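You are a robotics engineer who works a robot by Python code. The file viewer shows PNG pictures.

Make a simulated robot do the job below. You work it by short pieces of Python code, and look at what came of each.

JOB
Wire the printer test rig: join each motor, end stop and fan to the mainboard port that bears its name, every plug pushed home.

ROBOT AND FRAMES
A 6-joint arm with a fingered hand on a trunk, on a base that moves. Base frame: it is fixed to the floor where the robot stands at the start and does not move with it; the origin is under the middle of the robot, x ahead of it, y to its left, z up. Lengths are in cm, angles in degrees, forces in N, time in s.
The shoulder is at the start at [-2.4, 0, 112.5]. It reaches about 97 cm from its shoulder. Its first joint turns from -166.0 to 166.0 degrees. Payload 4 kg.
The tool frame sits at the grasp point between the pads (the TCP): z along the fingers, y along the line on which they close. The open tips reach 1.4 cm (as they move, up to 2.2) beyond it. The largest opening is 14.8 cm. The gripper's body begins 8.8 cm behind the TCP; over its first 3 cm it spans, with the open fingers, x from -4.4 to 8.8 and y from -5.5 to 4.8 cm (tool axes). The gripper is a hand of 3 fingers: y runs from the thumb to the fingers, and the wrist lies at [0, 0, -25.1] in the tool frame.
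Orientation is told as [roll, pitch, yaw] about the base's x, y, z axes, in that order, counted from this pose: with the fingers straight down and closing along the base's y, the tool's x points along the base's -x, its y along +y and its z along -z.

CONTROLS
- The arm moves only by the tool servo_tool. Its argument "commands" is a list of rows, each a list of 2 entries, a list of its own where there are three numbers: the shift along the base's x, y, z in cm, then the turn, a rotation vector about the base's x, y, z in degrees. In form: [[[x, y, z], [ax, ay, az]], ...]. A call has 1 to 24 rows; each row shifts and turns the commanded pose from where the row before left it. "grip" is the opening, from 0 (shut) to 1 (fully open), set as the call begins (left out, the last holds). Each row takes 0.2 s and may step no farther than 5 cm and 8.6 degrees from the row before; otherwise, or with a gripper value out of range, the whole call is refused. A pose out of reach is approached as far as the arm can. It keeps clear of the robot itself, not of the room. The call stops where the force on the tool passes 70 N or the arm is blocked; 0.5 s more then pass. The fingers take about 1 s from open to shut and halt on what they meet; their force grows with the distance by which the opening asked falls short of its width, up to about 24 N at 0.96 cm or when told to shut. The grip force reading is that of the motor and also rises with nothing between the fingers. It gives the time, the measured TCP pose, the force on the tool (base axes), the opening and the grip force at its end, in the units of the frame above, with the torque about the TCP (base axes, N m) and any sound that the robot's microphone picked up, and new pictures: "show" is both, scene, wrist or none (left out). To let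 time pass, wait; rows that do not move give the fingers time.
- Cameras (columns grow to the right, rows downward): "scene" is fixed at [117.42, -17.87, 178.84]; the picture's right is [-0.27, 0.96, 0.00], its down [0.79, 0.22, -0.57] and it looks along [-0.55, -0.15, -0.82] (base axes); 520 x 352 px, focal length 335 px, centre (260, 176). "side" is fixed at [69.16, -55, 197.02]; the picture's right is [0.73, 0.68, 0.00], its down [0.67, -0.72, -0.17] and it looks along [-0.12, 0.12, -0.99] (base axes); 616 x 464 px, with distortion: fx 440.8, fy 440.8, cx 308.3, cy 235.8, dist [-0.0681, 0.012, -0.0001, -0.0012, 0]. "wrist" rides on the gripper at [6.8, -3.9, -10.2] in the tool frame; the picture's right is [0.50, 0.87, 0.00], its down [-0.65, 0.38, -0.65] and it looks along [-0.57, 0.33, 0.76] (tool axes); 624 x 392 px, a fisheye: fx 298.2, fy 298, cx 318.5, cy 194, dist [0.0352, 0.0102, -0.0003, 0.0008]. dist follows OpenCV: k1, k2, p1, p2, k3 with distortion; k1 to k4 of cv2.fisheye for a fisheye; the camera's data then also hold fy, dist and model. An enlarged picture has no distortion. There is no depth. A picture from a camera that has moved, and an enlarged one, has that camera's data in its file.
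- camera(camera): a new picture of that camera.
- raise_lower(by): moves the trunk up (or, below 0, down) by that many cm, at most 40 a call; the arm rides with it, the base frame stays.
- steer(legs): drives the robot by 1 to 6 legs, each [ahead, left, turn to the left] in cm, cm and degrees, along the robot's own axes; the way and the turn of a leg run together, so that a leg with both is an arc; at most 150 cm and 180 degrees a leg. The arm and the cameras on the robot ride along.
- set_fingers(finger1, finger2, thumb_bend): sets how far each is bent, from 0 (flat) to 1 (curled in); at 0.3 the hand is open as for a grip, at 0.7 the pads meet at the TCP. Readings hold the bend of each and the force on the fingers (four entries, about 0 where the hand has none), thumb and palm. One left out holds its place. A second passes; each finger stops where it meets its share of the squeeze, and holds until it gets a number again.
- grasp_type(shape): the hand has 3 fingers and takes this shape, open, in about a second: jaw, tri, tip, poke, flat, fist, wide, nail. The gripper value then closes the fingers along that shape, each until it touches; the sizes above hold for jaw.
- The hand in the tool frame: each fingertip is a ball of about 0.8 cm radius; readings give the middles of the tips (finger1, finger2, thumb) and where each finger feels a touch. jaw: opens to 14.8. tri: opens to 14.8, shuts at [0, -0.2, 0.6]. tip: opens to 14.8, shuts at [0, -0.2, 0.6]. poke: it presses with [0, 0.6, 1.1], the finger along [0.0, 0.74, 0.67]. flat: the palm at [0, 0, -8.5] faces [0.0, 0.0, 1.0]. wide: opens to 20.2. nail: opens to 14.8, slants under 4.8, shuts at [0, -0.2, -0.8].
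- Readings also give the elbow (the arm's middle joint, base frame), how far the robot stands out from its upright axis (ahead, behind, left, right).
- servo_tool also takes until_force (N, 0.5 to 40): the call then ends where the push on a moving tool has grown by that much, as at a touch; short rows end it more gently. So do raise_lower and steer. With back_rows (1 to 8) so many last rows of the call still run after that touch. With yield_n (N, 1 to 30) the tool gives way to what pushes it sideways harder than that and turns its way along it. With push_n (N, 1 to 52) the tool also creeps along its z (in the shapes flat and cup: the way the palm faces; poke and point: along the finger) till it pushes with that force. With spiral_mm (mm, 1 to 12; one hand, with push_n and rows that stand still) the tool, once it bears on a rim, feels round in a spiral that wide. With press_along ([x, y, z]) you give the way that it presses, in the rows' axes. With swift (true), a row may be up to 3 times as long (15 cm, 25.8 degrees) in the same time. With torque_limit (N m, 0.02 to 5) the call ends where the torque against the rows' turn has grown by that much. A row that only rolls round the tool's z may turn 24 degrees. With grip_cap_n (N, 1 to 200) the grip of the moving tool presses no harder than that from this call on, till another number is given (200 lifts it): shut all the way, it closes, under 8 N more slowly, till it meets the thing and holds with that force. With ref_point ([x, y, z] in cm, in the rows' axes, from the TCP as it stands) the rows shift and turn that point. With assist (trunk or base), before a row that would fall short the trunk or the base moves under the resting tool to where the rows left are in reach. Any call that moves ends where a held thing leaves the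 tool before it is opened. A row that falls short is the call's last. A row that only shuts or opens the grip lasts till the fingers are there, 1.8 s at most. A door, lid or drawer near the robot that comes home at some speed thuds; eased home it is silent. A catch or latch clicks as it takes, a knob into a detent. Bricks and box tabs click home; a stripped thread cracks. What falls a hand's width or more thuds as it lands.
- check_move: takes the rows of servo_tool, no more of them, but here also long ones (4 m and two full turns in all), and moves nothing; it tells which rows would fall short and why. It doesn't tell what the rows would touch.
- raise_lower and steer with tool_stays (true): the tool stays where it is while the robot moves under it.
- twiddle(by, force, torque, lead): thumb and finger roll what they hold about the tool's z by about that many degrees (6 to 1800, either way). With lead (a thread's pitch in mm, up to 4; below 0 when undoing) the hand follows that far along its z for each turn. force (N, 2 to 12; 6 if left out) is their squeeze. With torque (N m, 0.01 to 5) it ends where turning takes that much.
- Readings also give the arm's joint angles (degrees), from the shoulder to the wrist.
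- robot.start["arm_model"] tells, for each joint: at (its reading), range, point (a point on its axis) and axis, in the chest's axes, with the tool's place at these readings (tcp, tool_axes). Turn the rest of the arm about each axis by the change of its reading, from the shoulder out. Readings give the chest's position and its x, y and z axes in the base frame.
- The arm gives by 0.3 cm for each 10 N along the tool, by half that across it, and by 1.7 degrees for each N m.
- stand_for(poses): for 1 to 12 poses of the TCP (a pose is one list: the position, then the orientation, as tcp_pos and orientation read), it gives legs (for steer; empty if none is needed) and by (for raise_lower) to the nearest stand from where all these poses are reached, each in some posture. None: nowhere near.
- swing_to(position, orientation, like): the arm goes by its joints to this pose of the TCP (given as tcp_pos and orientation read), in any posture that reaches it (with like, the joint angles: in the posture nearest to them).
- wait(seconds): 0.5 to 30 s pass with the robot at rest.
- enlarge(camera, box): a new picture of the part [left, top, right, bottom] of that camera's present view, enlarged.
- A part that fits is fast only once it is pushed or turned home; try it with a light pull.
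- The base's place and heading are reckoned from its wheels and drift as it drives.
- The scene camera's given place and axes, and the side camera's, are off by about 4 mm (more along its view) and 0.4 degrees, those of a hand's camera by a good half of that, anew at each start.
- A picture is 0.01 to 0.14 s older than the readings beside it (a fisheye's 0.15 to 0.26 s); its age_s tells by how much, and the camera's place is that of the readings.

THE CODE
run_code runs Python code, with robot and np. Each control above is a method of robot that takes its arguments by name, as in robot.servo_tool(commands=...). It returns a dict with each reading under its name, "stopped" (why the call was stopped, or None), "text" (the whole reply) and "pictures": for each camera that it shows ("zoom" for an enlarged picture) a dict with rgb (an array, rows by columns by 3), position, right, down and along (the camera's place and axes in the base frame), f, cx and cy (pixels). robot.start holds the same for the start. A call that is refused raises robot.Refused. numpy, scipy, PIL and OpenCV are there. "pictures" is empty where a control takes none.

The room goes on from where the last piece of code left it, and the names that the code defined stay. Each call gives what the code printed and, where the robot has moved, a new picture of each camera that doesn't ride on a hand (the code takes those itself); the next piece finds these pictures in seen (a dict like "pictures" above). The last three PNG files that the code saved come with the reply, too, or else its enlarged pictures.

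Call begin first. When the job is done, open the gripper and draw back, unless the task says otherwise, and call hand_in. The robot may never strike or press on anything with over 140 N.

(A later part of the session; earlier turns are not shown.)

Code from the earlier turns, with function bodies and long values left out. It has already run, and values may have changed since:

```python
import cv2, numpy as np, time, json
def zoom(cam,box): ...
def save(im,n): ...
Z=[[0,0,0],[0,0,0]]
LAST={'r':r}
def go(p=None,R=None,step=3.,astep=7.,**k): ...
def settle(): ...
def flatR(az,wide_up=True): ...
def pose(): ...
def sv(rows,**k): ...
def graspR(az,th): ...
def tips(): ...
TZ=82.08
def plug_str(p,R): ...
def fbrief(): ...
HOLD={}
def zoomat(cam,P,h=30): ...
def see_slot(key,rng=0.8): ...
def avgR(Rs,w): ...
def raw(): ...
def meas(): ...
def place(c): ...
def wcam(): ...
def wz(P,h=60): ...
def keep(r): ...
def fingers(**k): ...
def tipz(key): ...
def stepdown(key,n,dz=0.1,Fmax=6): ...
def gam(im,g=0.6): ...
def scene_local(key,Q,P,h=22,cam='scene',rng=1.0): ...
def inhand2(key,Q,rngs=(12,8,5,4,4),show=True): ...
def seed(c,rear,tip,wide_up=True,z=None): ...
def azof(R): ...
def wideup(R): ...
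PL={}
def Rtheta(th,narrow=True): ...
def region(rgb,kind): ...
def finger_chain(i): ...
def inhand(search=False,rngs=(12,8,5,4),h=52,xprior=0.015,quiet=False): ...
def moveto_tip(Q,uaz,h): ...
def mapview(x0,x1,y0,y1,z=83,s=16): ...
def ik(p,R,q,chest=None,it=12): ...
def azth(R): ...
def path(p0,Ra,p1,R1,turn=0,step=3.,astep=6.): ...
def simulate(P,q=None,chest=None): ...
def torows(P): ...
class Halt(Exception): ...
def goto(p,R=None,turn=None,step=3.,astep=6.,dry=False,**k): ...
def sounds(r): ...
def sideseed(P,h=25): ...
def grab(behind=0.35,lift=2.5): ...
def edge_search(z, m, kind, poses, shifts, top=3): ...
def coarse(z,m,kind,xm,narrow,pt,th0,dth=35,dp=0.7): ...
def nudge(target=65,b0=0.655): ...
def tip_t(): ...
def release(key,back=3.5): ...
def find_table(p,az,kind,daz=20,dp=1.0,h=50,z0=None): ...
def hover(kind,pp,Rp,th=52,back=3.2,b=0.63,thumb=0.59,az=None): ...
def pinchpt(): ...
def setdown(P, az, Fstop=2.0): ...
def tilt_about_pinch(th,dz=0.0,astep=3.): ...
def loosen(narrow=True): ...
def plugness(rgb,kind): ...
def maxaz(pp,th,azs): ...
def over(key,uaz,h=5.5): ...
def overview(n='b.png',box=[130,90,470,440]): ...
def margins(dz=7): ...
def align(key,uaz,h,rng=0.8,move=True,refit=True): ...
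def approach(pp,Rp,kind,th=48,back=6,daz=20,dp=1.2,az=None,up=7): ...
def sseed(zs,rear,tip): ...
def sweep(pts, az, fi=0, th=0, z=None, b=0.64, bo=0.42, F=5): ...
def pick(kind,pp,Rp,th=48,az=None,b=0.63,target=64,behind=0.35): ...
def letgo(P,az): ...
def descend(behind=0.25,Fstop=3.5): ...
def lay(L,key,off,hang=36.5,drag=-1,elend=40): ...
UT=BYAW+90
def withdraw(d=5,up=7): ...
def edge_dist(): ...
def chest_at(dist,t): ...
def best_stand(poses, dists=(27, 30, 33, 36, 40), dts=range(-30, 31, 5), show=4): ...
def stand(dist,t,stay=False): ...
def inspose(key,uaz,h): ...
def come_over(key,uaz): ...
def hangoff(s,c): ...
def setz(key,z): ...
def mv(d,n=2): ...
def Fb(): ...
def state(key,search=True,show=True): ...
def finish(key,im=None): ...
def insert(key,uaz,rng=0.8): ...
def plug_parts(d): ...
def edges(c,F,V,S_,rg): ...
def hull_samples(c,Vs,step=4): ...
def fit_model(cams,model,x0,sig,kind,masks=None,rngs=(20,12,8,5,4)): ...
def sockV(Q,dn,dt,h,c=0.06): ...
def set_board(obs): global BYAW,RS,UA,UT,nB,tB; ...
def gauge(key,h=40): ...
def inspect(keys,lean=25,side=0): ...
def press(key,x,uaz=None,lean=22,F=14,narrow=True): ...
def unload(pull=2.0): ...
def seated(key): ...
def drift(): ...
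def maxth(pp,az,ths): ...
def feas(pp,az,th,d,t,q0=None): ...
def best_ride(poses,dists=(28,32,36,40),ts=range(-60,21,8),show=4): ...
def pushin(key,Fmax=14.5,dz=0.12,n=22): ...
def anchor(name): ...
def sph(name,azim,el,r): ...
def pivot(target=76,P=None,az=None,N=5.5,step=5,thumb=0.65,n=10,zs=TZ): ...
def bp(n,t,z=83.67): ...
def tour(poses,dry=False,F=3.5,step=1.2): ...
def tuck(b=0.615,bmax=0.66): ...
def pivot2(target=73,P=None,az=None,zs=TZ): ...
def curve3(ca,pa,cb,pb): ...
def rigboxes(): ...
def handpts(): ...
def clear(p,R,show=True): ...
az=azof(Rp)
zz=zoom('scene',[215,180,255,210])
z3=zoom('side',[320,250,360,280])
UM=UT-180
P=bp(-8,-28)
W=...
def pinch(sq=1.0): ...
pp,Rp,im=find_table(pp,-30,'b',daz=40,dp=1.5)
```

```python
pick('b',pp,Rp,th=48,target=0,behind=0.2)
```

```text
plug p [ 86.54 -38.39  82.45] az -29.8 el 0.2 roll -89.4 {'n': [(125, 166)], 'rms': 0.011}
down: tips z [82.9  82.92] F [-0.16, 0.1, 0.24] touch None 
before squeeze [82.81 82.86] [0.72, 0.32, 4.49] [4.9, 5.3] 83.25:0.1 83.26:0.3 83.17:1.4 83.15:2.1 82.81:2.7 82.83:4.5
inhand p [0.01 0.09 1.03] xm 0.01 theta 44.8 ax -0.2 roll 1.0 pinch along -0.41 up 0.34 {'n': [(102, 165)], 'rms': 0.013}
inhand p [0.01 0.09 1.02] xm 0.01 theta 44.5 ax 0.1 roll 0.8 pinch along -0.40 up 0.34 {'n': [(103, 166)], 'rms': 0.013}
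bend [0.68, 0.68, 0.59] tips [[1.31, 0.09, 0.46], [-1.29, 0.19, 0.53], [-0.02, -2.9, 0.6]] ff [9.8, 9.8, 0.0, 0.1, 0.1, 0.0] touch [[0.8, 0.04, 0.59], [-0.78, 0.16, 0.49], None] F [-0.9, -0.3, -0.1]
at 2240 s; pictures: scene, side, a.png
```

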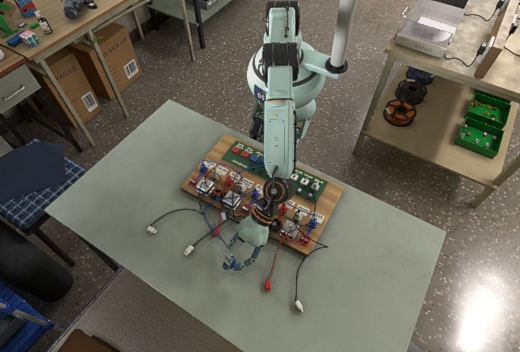

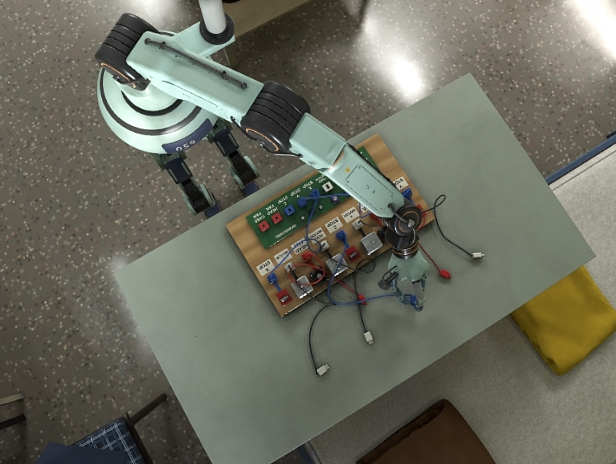

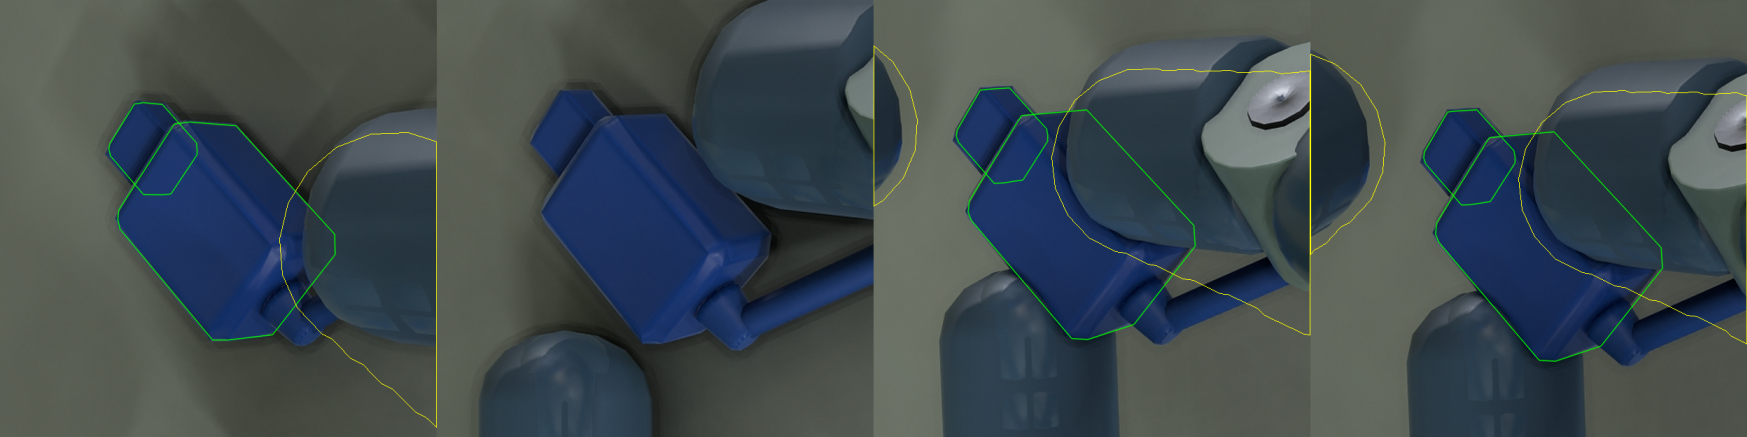

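```python
def feel(F=3.5,n=10):
    r=settle(); log=[]
    for i in range(n):
        if r['mean force'][2]>F: break
        r=mv(np.array([0,0,-0.08])); log.append('%.2f:%.1f'%(tips()[:2,2].mean(),r['mean force'][2]))
    print('feel',' '.join(log),r['finger forces'][:2],r.get('touch'))
def pinch(sq=1.0):
    nar=wideup(PL['R']); b0=0.66 if nar else 0.644
    fingers(finger1=b0,finger2=b0)
    if nar:
        low=tips()[:2,2].mean(); d=np.clip(low-(PL['p'][2]+0.03),0,0.35); r=sv([[[0,0,-d],[0,0,0]],Z,Z])
    else: feel()
    print('before squeeze',tips()[:2,2],LAST['r']['mean force'])
    fingers(finger1=0.74,finger2=0.74); p,R=meas(); m0=pinchpt()
    pt=R.T@(PL['p']-p); Rt=Rtheta(PL['th'],nar)
    fingers(finger1=sq,finger2=sq); m1=pinchpt()
    pt=pt+m1-m0; pt[0]=m1[0]; HOLD.update(kind=PL['kind'],p=pt,R=Rt)
    if min(LAST['r']['finger forces'][:2])<6: fbrief(); raise Halt('weak pinch')
p,R=meas(); q=p+R@HOLD['p']; az=azth(R)[0]; R=graspR(az,48)
goto(np.array([q[0],q[1],TZ+0.9])-R@HOLD['p'],R,step=0.6,until_force=4); feel(1.5)
p,R=meas(); PL.update(p=p+R@HOLD['p'],R=flatR(az,False),th=48)
fingers(finger1=0.70,finger2=0.70); fingers(finger1=0.64,finger2=0.64); fingers(finger1=0.635,finger2=0.635); fbrief(); im0=wz(PL['p'],50)['rgb']
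pinch(); go(pose()[0]+[0,0,2.5],step=0.8); settle(); save(np.hstack([im0,inhand(True)]),'a.png')
```

```text
feel 83.10:-0.1 83.09:0.4 83.11:0.4 82.89:0.3 82.84:1.2 82.91:2.1 [9.4, 9.5] [[0.76, 0.08, 0.44], [-0.8, 0.16, 0.54], None]
bend [0.64, 0.64, 0.59] tips [[1.78, 0.38, 0.77], [-1.88, 0.46, 0.67], [-0.02, -2.9, 0.6]] ff [4.9, 4.8, 0.0, 0.1, 0.0, 0.0] touch [[1.5, 0.65, 1.78], [-1.75, 1.04, 1.49], None] F [0.4, -1.2, 10.1]
feel  [7.5, 7.7] [[1.83, 1.8, 0.82], [-1.71, 1.85, 0.84], None]
before squeeze [82.86 82.84] [4.15, -2.12, 14.69]
inhand p [ 0.01 -0.13  1.36] xm 0.02 theta 48.9 ax 1.9 roll 0.9 pinch along -0.63 up 0.28 {'n': [(106, 163)], 'rms': 0.011}
at 2254 s; pictures: scene, side, a.png
```

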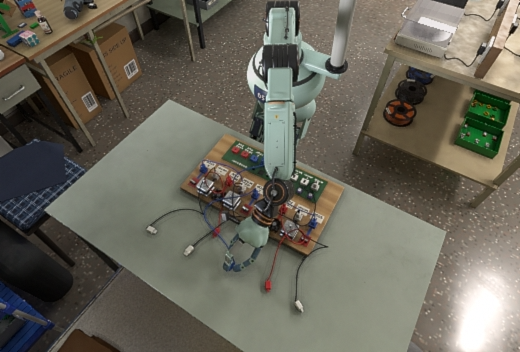

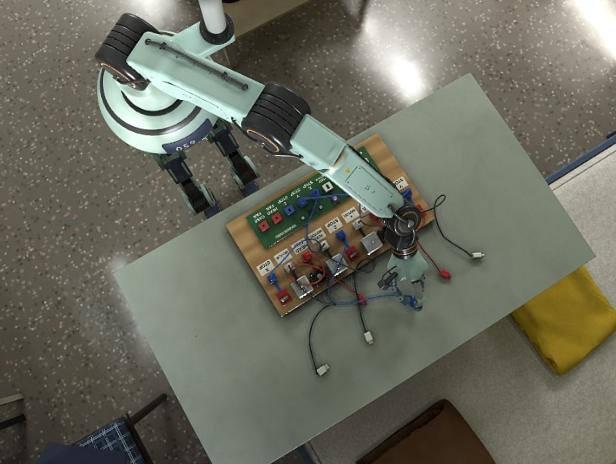

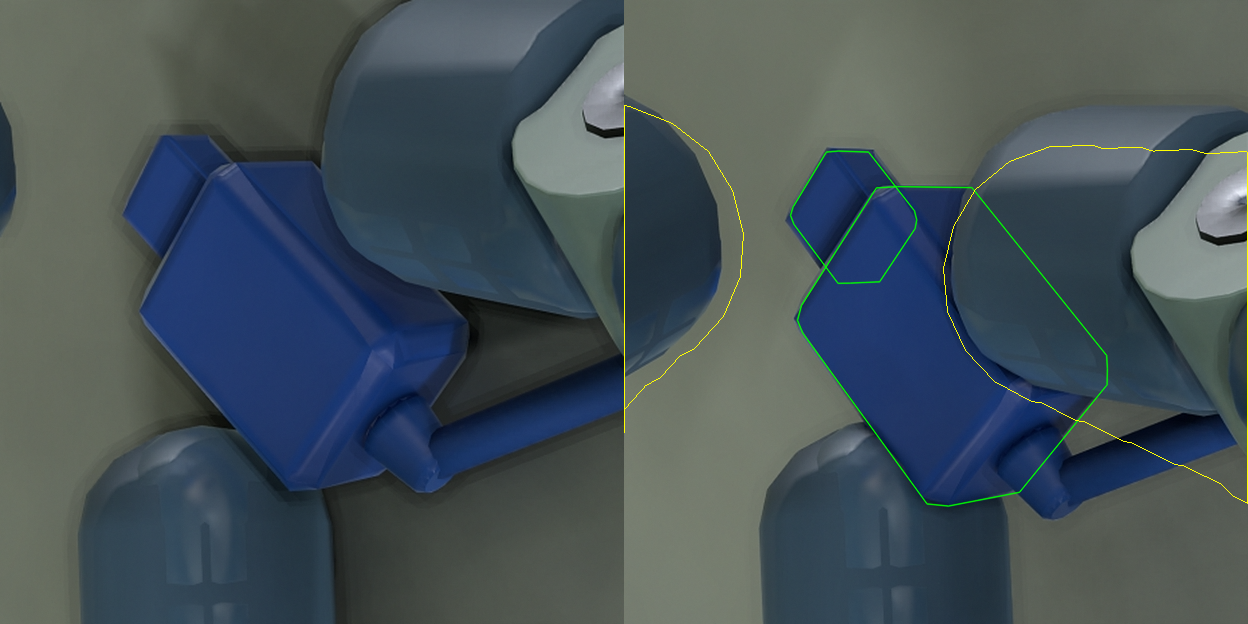

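```python
goto(pose()[0]+[-2,0,4],graspR(azth(pose()[1])[0],40),step=1,until_force=4)
tour(W); settle(); overview('c.png')
save(pivot2(76,P=P[:2],az=-120),'b.png'); fbrief()
```

```text
thumb 0.615 below tip by -0.12 f 0.0 theta 48.6 up 0.27
stands: tip z 81.74 [-0.35, -0.1, 4.58] [9.7, 9.1, 0.0, 0.0, 0.2, 0.0]
  th -37 theta 53.2 lean -0.0 along -0.52 up 0.23 [-0.28, -0.05, 4.22] 0.0 [(102, 160)]
  th -32 theta 57.9 lean -0.1 along -0.53 up 0.28 [0.08, 0.89, 4.6] 0.0 [(97, 156)]
  th -27 theta 64.7 lean -1.5 along -0.53 up 0.22 [0.12, 1.23, 5.87] 0.0 [(93, 151)]
  th -22 theta 68.4 lean -0.5 along -0.45 up 0.25 [0.06, 0.87, 4.57] 0.1 [(89, 146)]
  th -17 theta 74.6 lean -1.5 along -0.42 up 0.26 [-0.13, 0.88, 4.96] 0.1 [(88, 144)]
  th -12 theta 76.7 lean 1.4 along -0.41 up 0.25 [0.45, 0.99, 4.06] 0.0 [(88, 142)]
inhand p [0.   0.21 1.28] xm 0.01 theta 65.8 ax 0.7 roll 1.9 pinch along -0.51 up 0.18 {'n': [(92, 150)], 'rms': 0.01}
bend [0.67, 0.67, 0.6] tips [[1.27, 0.28, 0.68], [-1.32, 0.23, 0.81], [-0.02, -2.67, 0.63]] ff [8.3, 8.3, 0.0, 0.0, 0.0, 0.0] touch [[0.81, 0.21, 0.74], [-0.85, 0.17, 0.82], None] F [0.8, -0.7, 0.4]
at 2312 s; pictures: scene, side, c.png, b.png
```

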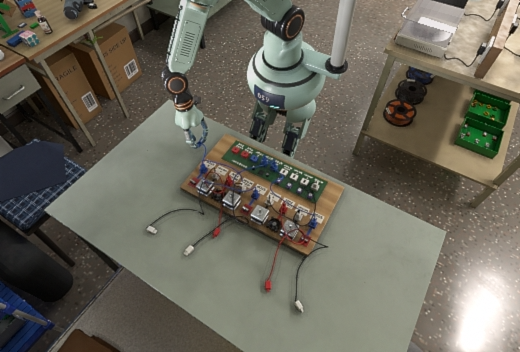

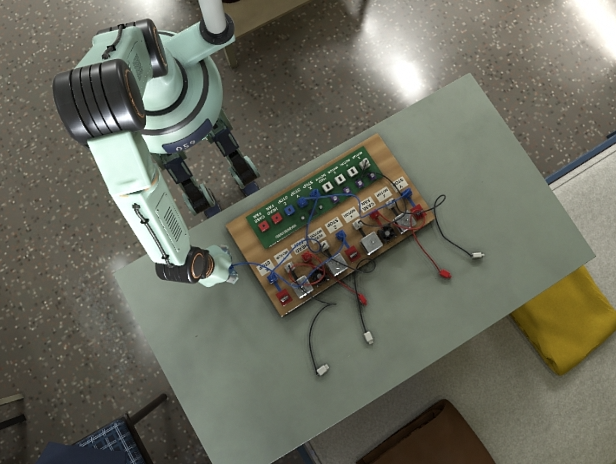

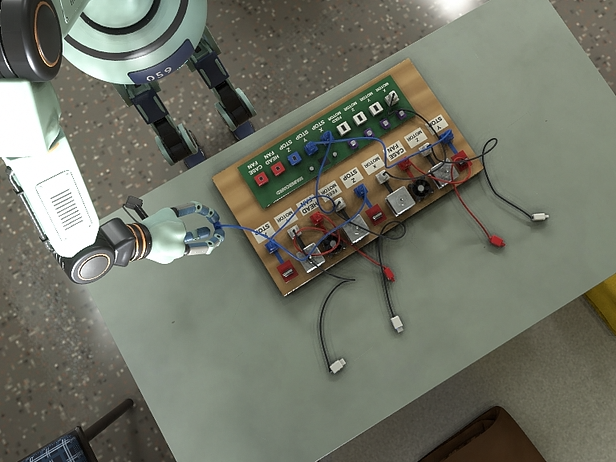

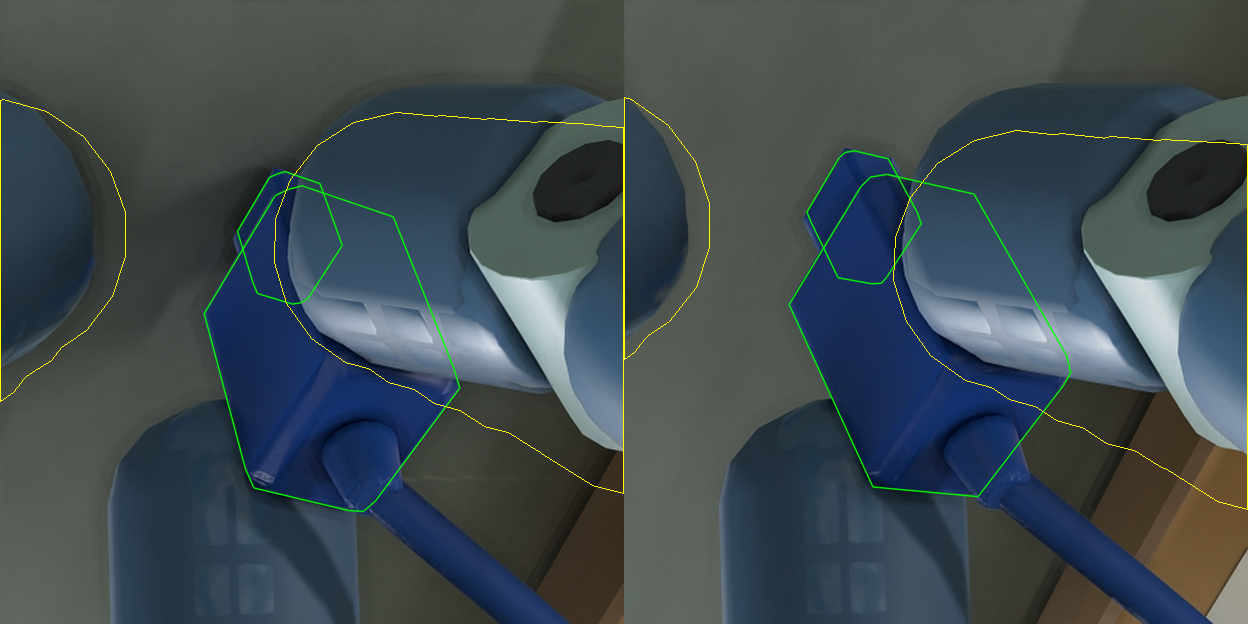

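```python
goto(pose()[0]+[0,0,11],step=1.2,until_force=4)
goto(bp(-6,-15,99),graspR(UM,-25),step=1.2,until_force=4)
come_over('mZS',UM); save(align('mZS',UM,4,rng=1.6),'a.png'); overview(); save(wcam()['rgb'],'c.png')
```

```text
(np.float64(47.98455077815143), 30, -38.5, 25, 9, [-2.0, 27.0, 0.0, 122.0, 51.0, 31.0, -133.0])
(np.float64(47.65529724498362), 33, -38.5, 31, 9, [-2.0, 30.0, 0.0, 116.0, 47.0, 34.0, -128.0])
(np.float64(47.44354165542016), 30, -33.5, 26, 9, [5.0, 28.0, 0.0, 121.0, 48.0, 34.0, -137.0])
(np.float64(47.3666276202249), 33, -43.5, 32, 8, [-8.0, 30.0, 0.0, 115.0, 48.0, 31.0, -123.0])
base [6.6, -41.6, -17.1] None
stand [ 29.8 -38.2]
t 2327.7 p [47.68, -42.12, 94.4] o [24.1, -0.7, -18.4] F [-0.1, -0.3, -0.2] T [0.0, 0.0, 0.02] w 1.64 ff 7.7 q [-2.2, 18.5, 0.0, 121.5, 40.9, 37.6, -120.8]   []
descent ends [  -2.01   28.08    0.    121.96   51.85   30.83 -133.97] margin 25 jump 2 err 0.001
inhand p [0.   0.2  1.27] xm 0.00 theta 65.0 ax 1.1 roll 2.3 pinch along -0.50 up 0.17 {'n': [(88, 151)], 'rms': 0.011}
slot [ 48.13 -41.46  85.8 ] 0.92 moved [ 0.06 -0.16] tip-slot n,t,z [-0.19  0.01  5.51] axis [-0.01 -0.01 -1.  ]
at 2329 s; pictures: scene, side, a.png, b.png, c.png
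```

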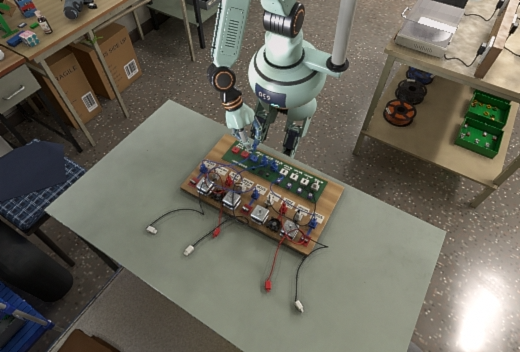

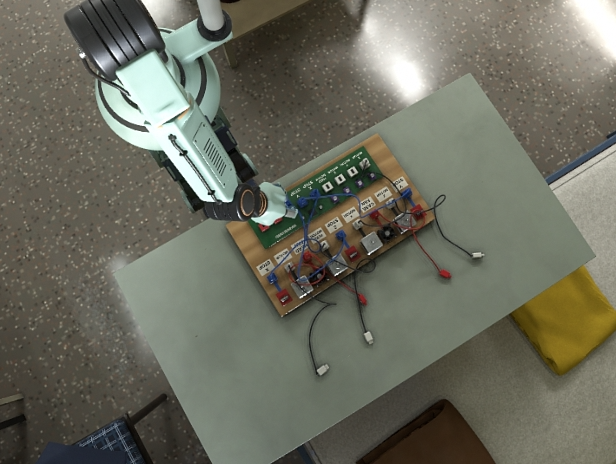

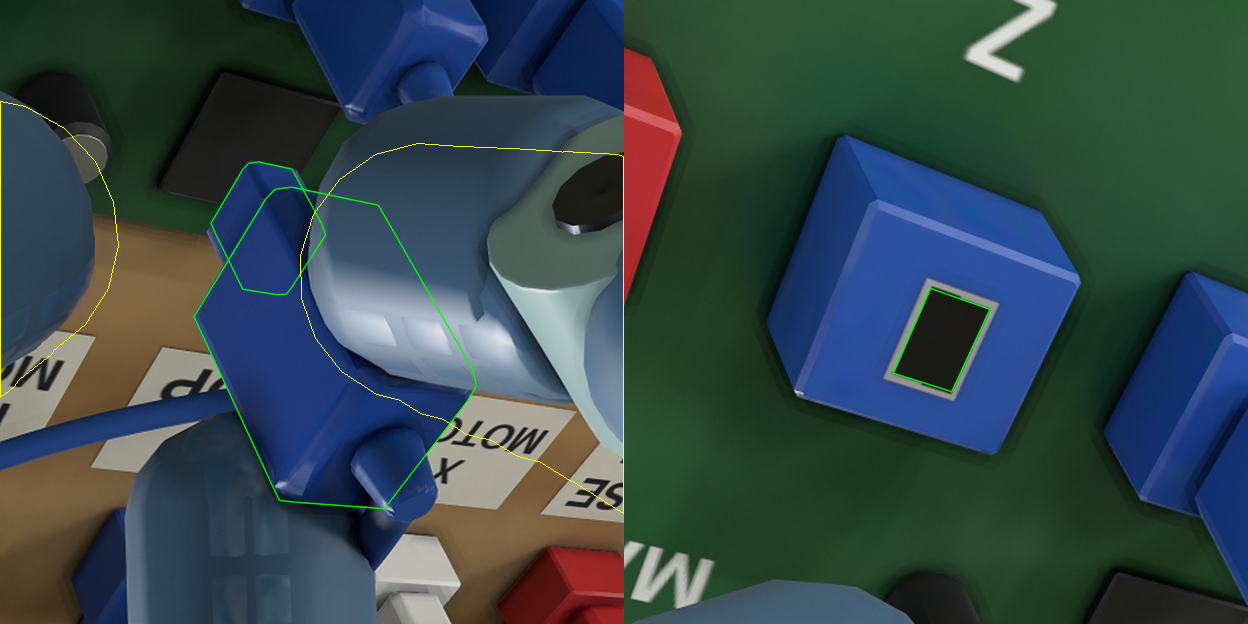

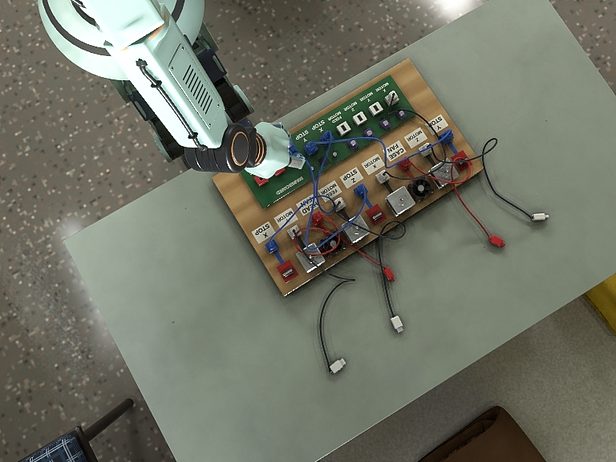

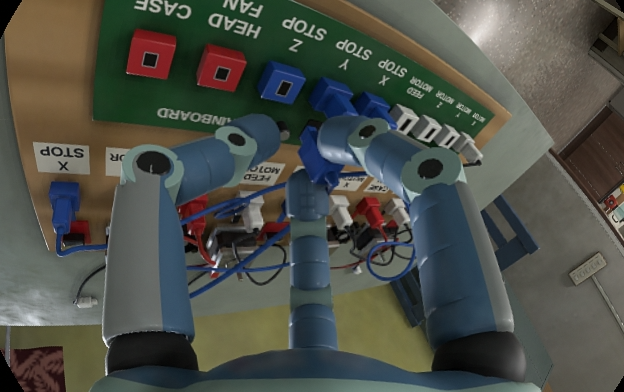

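```python
fingers(finger1=1,finger2=1,thumb_bend=0.607); fbrief(); sv([Z]);sv([Z]);sv([Z])
align('mZS',UM,2.4); im2=align('mZS',UM,0.35); fingers(thumb_bend=0.63); fingers(thumb_bend=0.642); settle(); sv([Z])
im=state('mZS',search=False)[0]; save(np.hstack([im2,im]),'a.png'); fbrief()
```

```text
bend [0.68, 0.67, 0.6] tips [[1.32, 0.07, 0.6], [-1.37, 0.26, 0.71], [-0.02, -2.67, 0.63]] ff [9.0, 8.8, 0.0, 0.1, 0.1, 0.1] touch [[0.74, 0.13, 0.64], [-0.85, 0.12, 0.66], None] F [-0.2, 0.0, -0.6]
inhand p [0.   0.08 1.15] xm -0.00 theta 64.0 ax 1.5 roll 2.7 pinch along -0.49 up 0.14 {'n': [(89, 153)], 'rms': 0.011}
slot [ 48.17 -41.37  85.8 ] 0.92 moved [0.04 0.1 ] tip-slot n,t,z [-0.02 -0.16  4.08] axis [-0.01 -0.02 -1.  ]
inhand p [-0.    0.08  1.16] xm -0.00 theta 64.1 ax 1.2 roll 2.8 pinch along -0.49 up 0.14 {'n': [(95, 152)], 'rms': 0.011}
slot [ 48.13 -41.37  85.8 ] 0.92 moved [-0.04 -0.  ] tip-slot n,t,z [0.06 0.03 2.34] axis [ 0.  0. -1.]
  tilt n,t [0. 0.] tip [ 0.06 -0.02  0.4 ] pinch along -0.49 up 0.14 F [-0.11  0.28 -0.13] [(63, 153)]
bend [0.68, 0.67, 0.64] tips [[1.32, 0.07, 0.6], [-1.37, 0.26, 0.71], [-0.04, -1.88, 0.6]] ff [8.8, 8.7, 0.1, 0.0, 0.0, 0.0] touch [[0.82, 0.15, 0.53], [-0.81, 0.08, 0.74], None] F [-0.2, 0.5, -0.6]
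at 2337 s; pictures: scene, side, a.png
```

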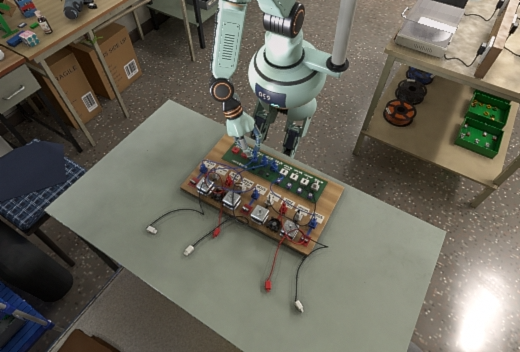

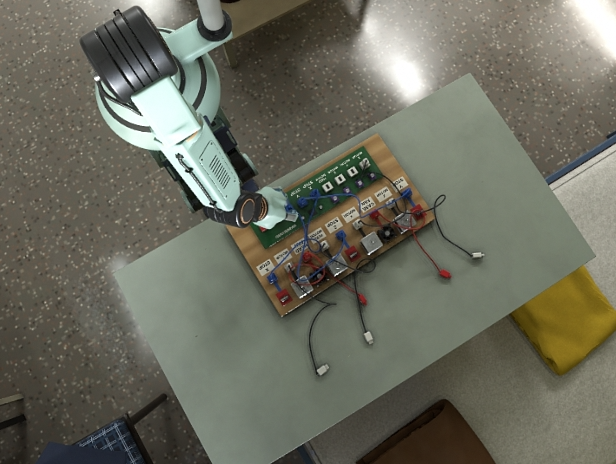

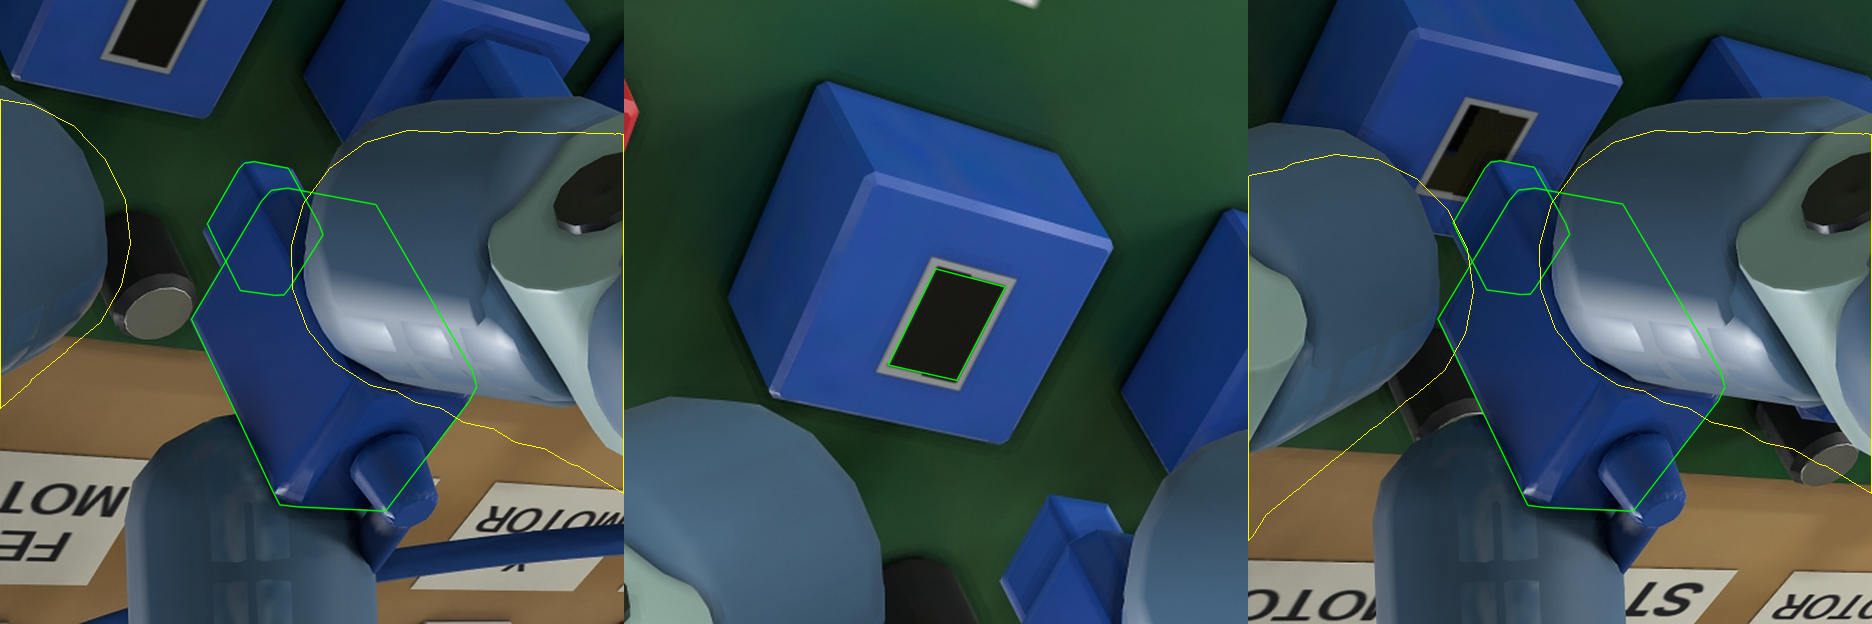

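```python
finish('mZS')
```

```text
0.35:-0.1(0.2,0.2) 0.05:0.3(-0.1,-0.0) -0.01:0.1(-0.1,0.1) 0.06:0.5(-0.5,0.1) -0.13:1.1(-0.3,-0.2) -0.31:2.0(-0.3,-0.2) -0.36:3.8(-0.2,-0.3) -0.45:4.7(-0.3,0.0) -0.38:6.0(0.8,-0.5)[-0,-2 d-0.41] -0.46:7.1(-0.8,-0.5)[-4,-8 d-0.43] -0.41:8.2(-0.6,-1.5)[-5,-8 d-0.40] -0.57:7.2(0.0,-1.1)[-8,-8 d-0.54] -0.67:6.9(-0.3,-1.5)['heard: snap'] -0.76:7.5(0.1,-1.3) -0.81:10.3(-0.5,-2.6) -0.90:10.5(-0.5,-2.8) -0.80:13.5(-0.8,-2.2) -1.08:14.8(-0.8,-1.2)
pull 9.3 4.6 3.2 2.9 1.0 0.3 -1.7 -3.4
mZS gap 0.03 tilt -1.0 0.2 shift [ 0.05  0.01 -0.09] [(304, 357)] 0.008
seated mZS 13
at 2362 s; pictures: scene, side, a.png
```

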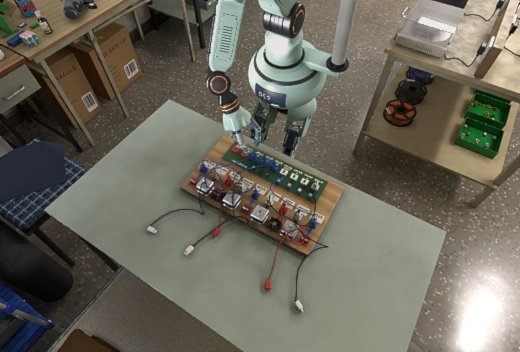

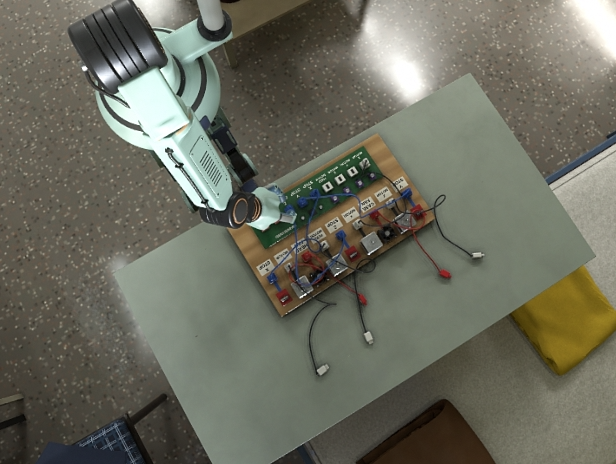

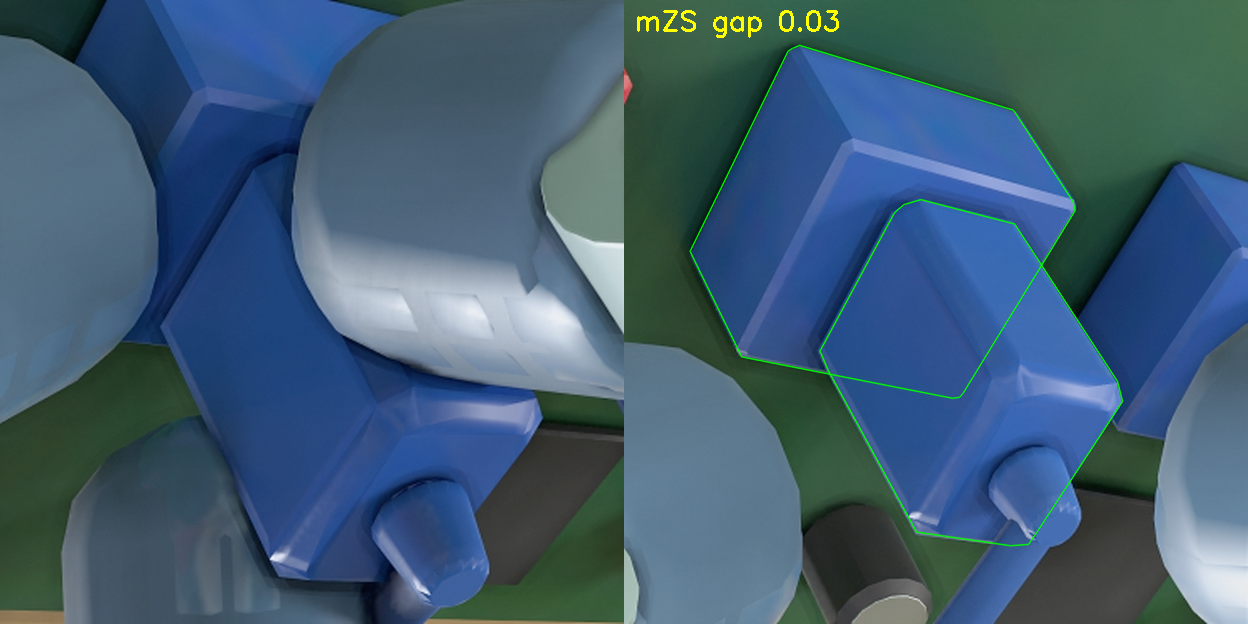

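```python
fingers(thumb_bend=0.58); withdraw(); goto(pose()[0]+[-2,-6,10],step=2,until_force=4)
z1=zoom('side',[265,205,385,315]); save(z1['rgb'],'a.png'); zc=zoom('scene',[180,145,280,235]); save(zc['rgb'],'b.png')
z2=zoom('side',[300,280,400,385]); save(z2['rgb'],'c.png')
```

```text
at 2374 s; pictures: scene, side, a.png, b.png, c.png
```

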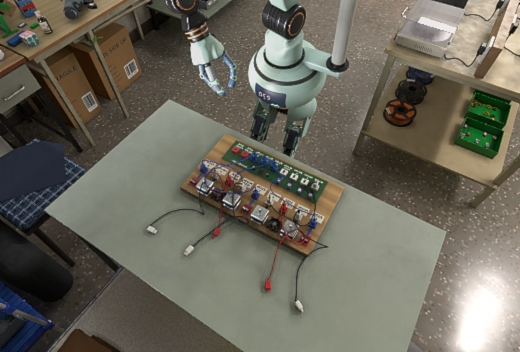

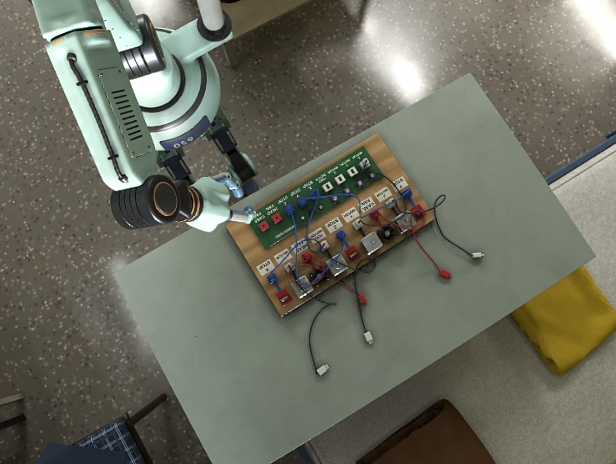

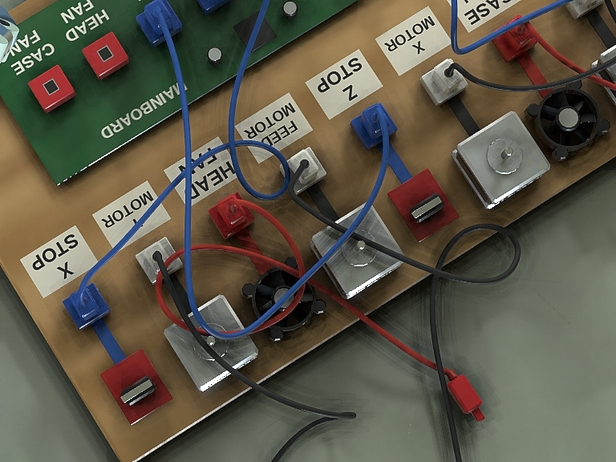

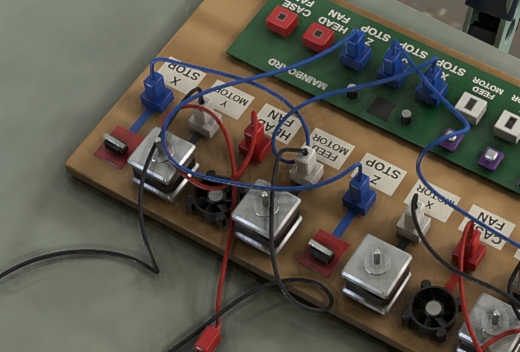

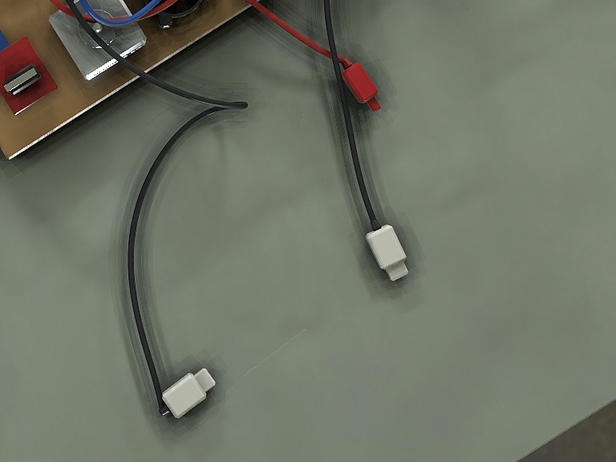

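```python
pp,Rp=seed(z2,(379,228),(399,278),wide_up=False,z=83.1); pp=pp+drift(); pp[2]=TZ+0.6; az=azof(Rp); print(plug_str(pp,Rp))
for th in (50,55): R=graspR(az,th); print(th,end=' '); clear(pp-R@[0,0.62,0.58],R); clear(pp-R@[0,0.8,0.6]-R[:,2]*3.2,R)
for n_,a_ in ((20,100),(21,110),(19,90)):
    P=bp(n_,0,TZ+2.7); print(n_,a_,P); clear(P,graspR(a_,-42))
P=bp(20,0,TZ+2.7)
d,t=best_ride([(pp+[-5,0,16],graspR(az,38)),(pp,graspR(az,52)),(bp(14,-3,100),graspR(az,30)),(bp(10,-2,102),graspR(100,0)),(P,graspR(100,-42))],dists=(28,),ts=(-46,-38,-30,-22,-14,-6,2,10,17))
```

```text
p [ 85.13 -51.48  82.68] az -25.7 el 0.0 roll -90.0
50 [(3.8, 'shaftdFM', [0, 0, -21]), (4.1, 'motordFM', [0, 3.6, -13.6])]
[(3.6, 'motordFM', [0, 3.6, -13.6]), (4.0, 'motordFM', [0, 3.6, -11.2])]
55 [(2.0, 'shaftdFM', [0, 0, -21]), (2.5, 'motordFM', [0, 0, -17])]
[(2.1, 'motordFM', [0, 3.6, -13.6]), (2.4, 'shaftdFM', [0, 0, -17])]
20 100 [ 81.49 -43.25  84.78]
[(4.8, 'motordXM', [-3.2, -2.2, -8.8]), (5.0, 'motordXM', [-3.2, -2.2, -11.2])]
21 110 [ 82.45 -43.54  84.78]
[(4.9, 'motordXM', [-3.2, -2.2, -8.8]), (5.0, 'motordXM', [-3.2, -2.2, -11.2])]
19 90 [ 80.53 -42.97  84.78]
[(4.8, 'motordXM', [-3.2, -2.2, -8.8]), (5.3, 'motordXM', [-3.2, -2.2, -11.2])]
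(np.float64(26.4), 28, -30, 17, 46, [-8.0, 60.0, 0.0, 75.0, -135.0, 19.0, -34.0], [-22.0, 75.0, 0.0, 31.0, -48.0, 70.0, 104.0])
(np.float64(18.9), 28, 2, 18, 40, [21.0, 67.0, 0.0, 60.0, 116.0, 13.0, 58.0], [4.0, 63.0, 0.0, 57.0, -56.0, 43.0, 98.0])
at 2374 s; pictures: none, as the robot has not moved
```

```python
d,t=best_ride([(pp+[-5,0,16],graspR(az,38)),(pp,graspR(az,52)),(bp(14,-3,100),graspR(az,30))],dists=(29,),ts=(-54,-46,-38,-30))
stand(d,t)
goto(pp+[-14,3,24],graspR(az-20,15)); goto(pp+[-6,2,16],graspR(az,38))
pp,Rp,im=approach(pp,Rp,'w',th=50,dp=2.0,up=7,back=5); save(im,'a.png'); save(wcam()['rgb'],'b.png')
```

```text
(np.float64(45.7), 29, -54, 42, 13, [-28.0, 74.0, 0.0, 44.0, -76.0, 31.0, -84.0], [-33.0, 47.0, 0.0, 60.0, -32.0, 47.0, -121.0])
(np.float64(45.2), 29, -46, 45, 20, [-22.0, 67.0, 0.0, 59.0, -94.0, 25.0, -68.0], [-27.0, 40.0, 0.0, 73.0, -33.0, 39.0, -124.0])
(np.float64(40.0), 29, -38.1, 42, 30, [-15.0, 63.0, 0.0, 67.0, -112.0, 21.0, -53.0], [-20.0, 35.0, 0.0, 82.0, -30.0, 33.0, -130.0])
(np.float64(39.9), 29, -38, 42, 30, [-15.0, 63.0, 0.0, 67.0, -112.0, 21.0, -53.0], [-20.0, 35.0, 0.0, 82.0, -30.0, 33.0, -130.0])
base [2.84, -57.07, -17.2] None
stand [ 29.1 -54.1]
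t 2385.0 p [81.73, -49.83, 85.83] o [-49.9, 0.1, 64.3] F [-0.4, 1.2, -0.6] T [0.03, -0.02, 0.01] w 3.73 ff 0.0 q [-29.9, 64.6, 0.0, 58.1, -79.8, 31.4, -78.1]   []
found p [ 84.41 -52.8   82.66] az -24.5 el -0.1 roll 88.7 {'n': [(159, 170)], 'rms': 0.008}
at 2385 s; pictures: scene, side, a.png, b.png
```

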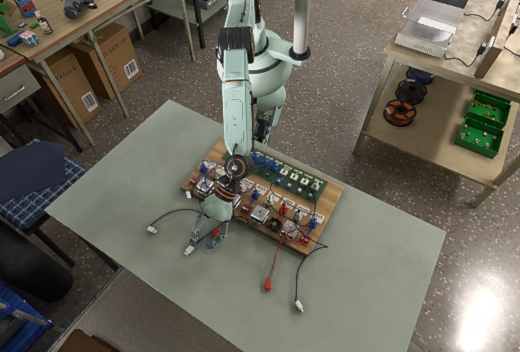

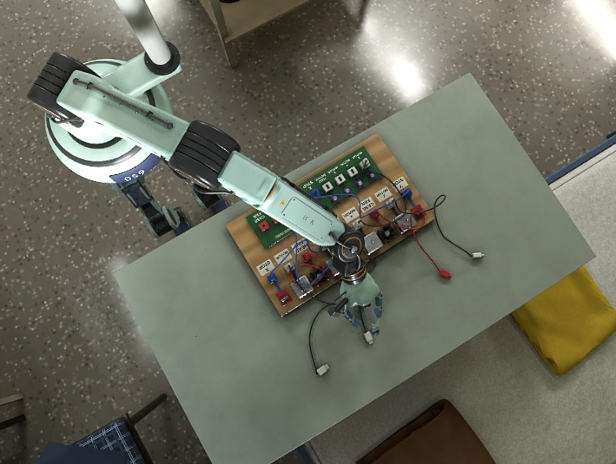

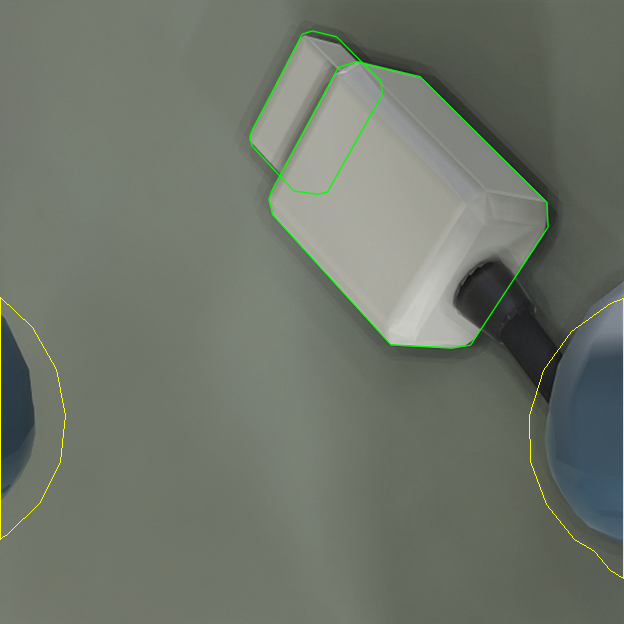

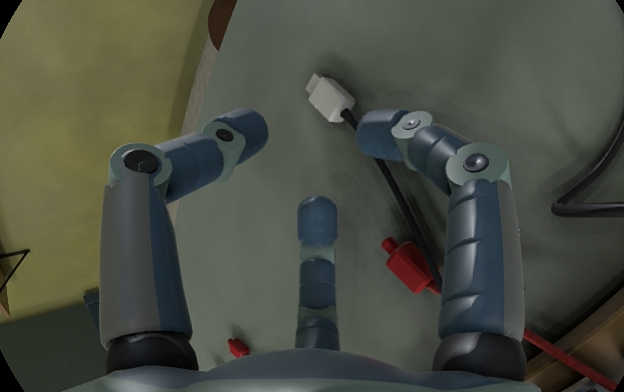

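```python
pick('w',pp,Rp,th=53,target=0)
goto(pose()[0]+[-2,0,4],graspR(azth(pose()[1])[0],40),step=1,until_force=4)
goto(bp(17,-4,102),graspR(-30,35),step=1.2,until_force=4)
P=bp(20,0,TZ+2.7)
W=[(bp(12,-3,106),graspR(-100,10)),(bp(12,-2,106),graspR(-180,-20)),(bp(15,-1,102),graspR(110,-35)),(P+[0,0,3],graspR(105,-42))]
d,t=best_stand(W,dists=(28,30),dts=range(0,70,8))
```

```text
plug p [ 84.35 -52.78  82.62] az -24.1 el -0.6 roll 88.4 {'n': [(129, 165)], 'rms': 0.007}
down: tips z [82.99 83.03] F [-0.3, -0.08, -0.27] touch None 
feel 83.20:-0.1 83.01:-0.0 82.79:-0.2 82.73:0.2 82.78:1.8 82.81:4.4 [2.8, 1.8] [[1.84, 1.59, 1.26], [-1.92, 1.61, 1.1], None]
before squeeze [82.75 82.86] [-1.35, -0.15, 4.42]
inhand p [-0.13  0.15  0.99] xm -0.12 theta 48.8 ax -2.0 roll 4.5 pinch along -0.39 up 0.33 {'n': [(99, 165)], 'rms': 0.01}
inhand p [-0.13  0.15  0.99] xm -0.12 theta 48.7 ax -2.0 roll 4.3 pinch along -0.39 up 0.33 {'n': [(99, 165)], 'rms': 0.011}
bend [0.69, 0.67, 0.59] tips [[1.23, 0.05, 0.45], [-1.44, 0.27, 0.5], [0.01, -2.76, 0.54]] ff [9.1, 9.3, 0.0, 0.0, 0.0, 0.1] touch [[0.68, 0.01, 0.58], [-0.92, 0.28, 0.5], None] F [0.4, 0.4, 0.6]
(np.float64(42.24280369842542), 30, -30.1, 27, 21, [-22.0, 74.0, 0.0, 29.0, -48.0, 69.0, 97.0])
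(np.float64(42.0981373694915), 28, -30.1, 33, 21, [-23.0, 67.0, 0.0, 43.0, -50.0, 64.0, 104.0])
(np.float64(40.72979513761266), 30, -22.1, 30, 22, [-16.0, 66.0, 0.0, 46.0, -51.0, 59.0, 100.0])
(np.float64(40.53473418839788), 28, -22.1, 35, 23, [-16.0, 61.0, 0.0, 55.0, -54.0, 56.0, 105.0])
at 2408 s; pictures: scene, side, a.png
```

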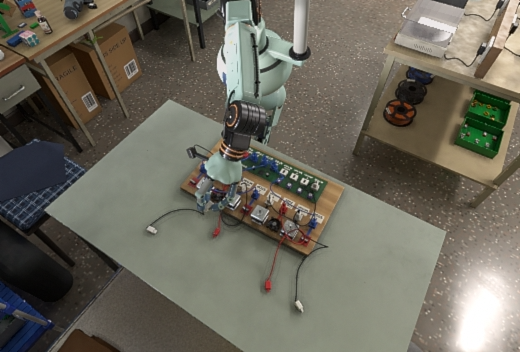

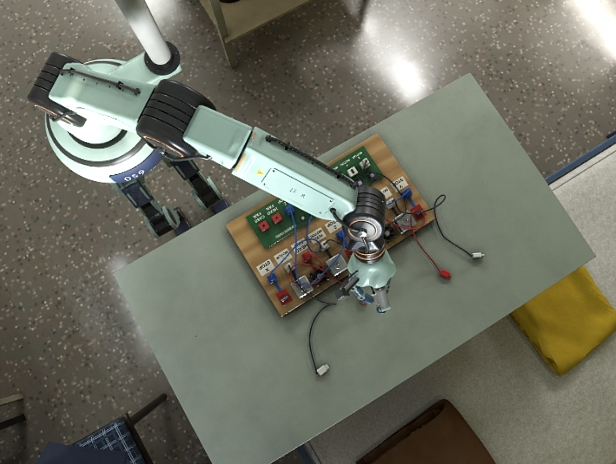

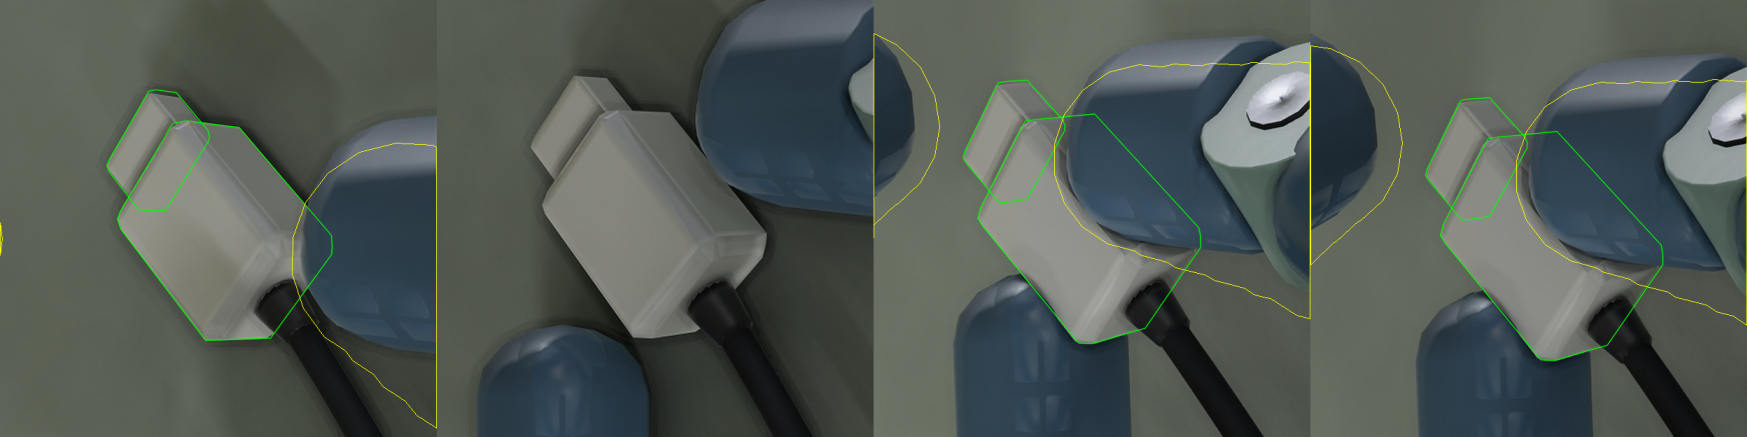

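```python
stand(29,-25,True); tour(W); settle(); overview('c.png')
save(pivot2(77,P=P[:2],az=105),'b.png'); fbrief()
```

```text
base [10.35, -29.07, -17.4] None
stand [ 29.6 -25.1]
  thumb 0.615 below tip by 0.55 f 0.1 theta 41.5 up 0.27
  thumb 0.623 below tip by 0.47 f 0.0 theta 41.0 up 0.30
  thumb 0.631 below tip by 0.51 f 0.0 theta 37.3 up 0.32
  thumb 0.639 below tip by 0.54 f 0.0 theta 36.3 up 0.31
  thumb 0.647 below tip by 0.21 f 0.0 theta 39.0 up 0.30
  thumb 0.655 below tip by 0.10 f 0.0 theta 38.8 up 0.30
  thumb 0.663 below tip by -0.12 f 0.2 theta 39.1 up 0.35
stands: tip z 81.85 [-0.57, 0.8, 6.37] [10.0, 10.7, 0.0, 0.0, 0.6, 0.0]
  th -46 theta 47.1 lean -2.6 along -0.19 up 0.18 [-0.21, -0.01, 5.71] 0.0 [(60, 166)]
  th -41 theta 49.1 lean 0.0 along -0.22 up 0.17 [-0.21, -0.36, 4.65] 0.0 [(61, 163)]
  th -36 theta 57.8 lean -3.7 along -0.20 up 0.20 [-0.38, -1.21, 5.19] 0.0 [(68, 160)]
  th -31 theta 58.9 lean 0.2 along -0.19 up 0.18 [0.02, -0.91, 5.06] 0.1 [(68, 160)]
  th -26 theta 64.7 lean -0.4 along -0.15 up 0.19 [-0.25, -1.51, 4.63] 0.0 [(73, 155)]
  th -21 theta 69.2 lean 0.1 along -0.14 up 0.21 [-0.27, -1.15, 5.3] 0.1 [(64, 148)]
  th -16 theta 75.5 lean -1.5 along -0.11 up 0.24 [0.52, -1.55, 4.74] 0.1 [(78, 148)]
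  th -12 theta 73.1 lean 5.2 along -0.16 up 0.20 [0.31, -1.0, 5.41] 0.0 [(61, 150)]
  th -12 theta 79.9 lean -1.6 along -0.09 up 0.28 [0.11, -0.42, 3.51] 0.0 [(72, 145)]
inhand p [-0.09  0.52  0.72] xm -0.09 theta 74.8 ax -1.3 roll 3.9 pinch along -0.14 up 0.26 {'n': [(68, 149)], 'rms': 0.012}
bend [0.69, 0.67, 0.6] tips [[1.11, 0.22, 0.5], [-1.3, 0.38, 0.52], [0.0, -2.65, 0.54]] ff [8.3, 8.5, 0.1, 0.0, 0.0, 0.1] touch [[0.68, 0.25, 0.42], [-0.87, 0.4, 0.62], None] F [-0.2, 0.5, -0.3]
at 2465 s; pictures: scene, side, c.png, b.png
```

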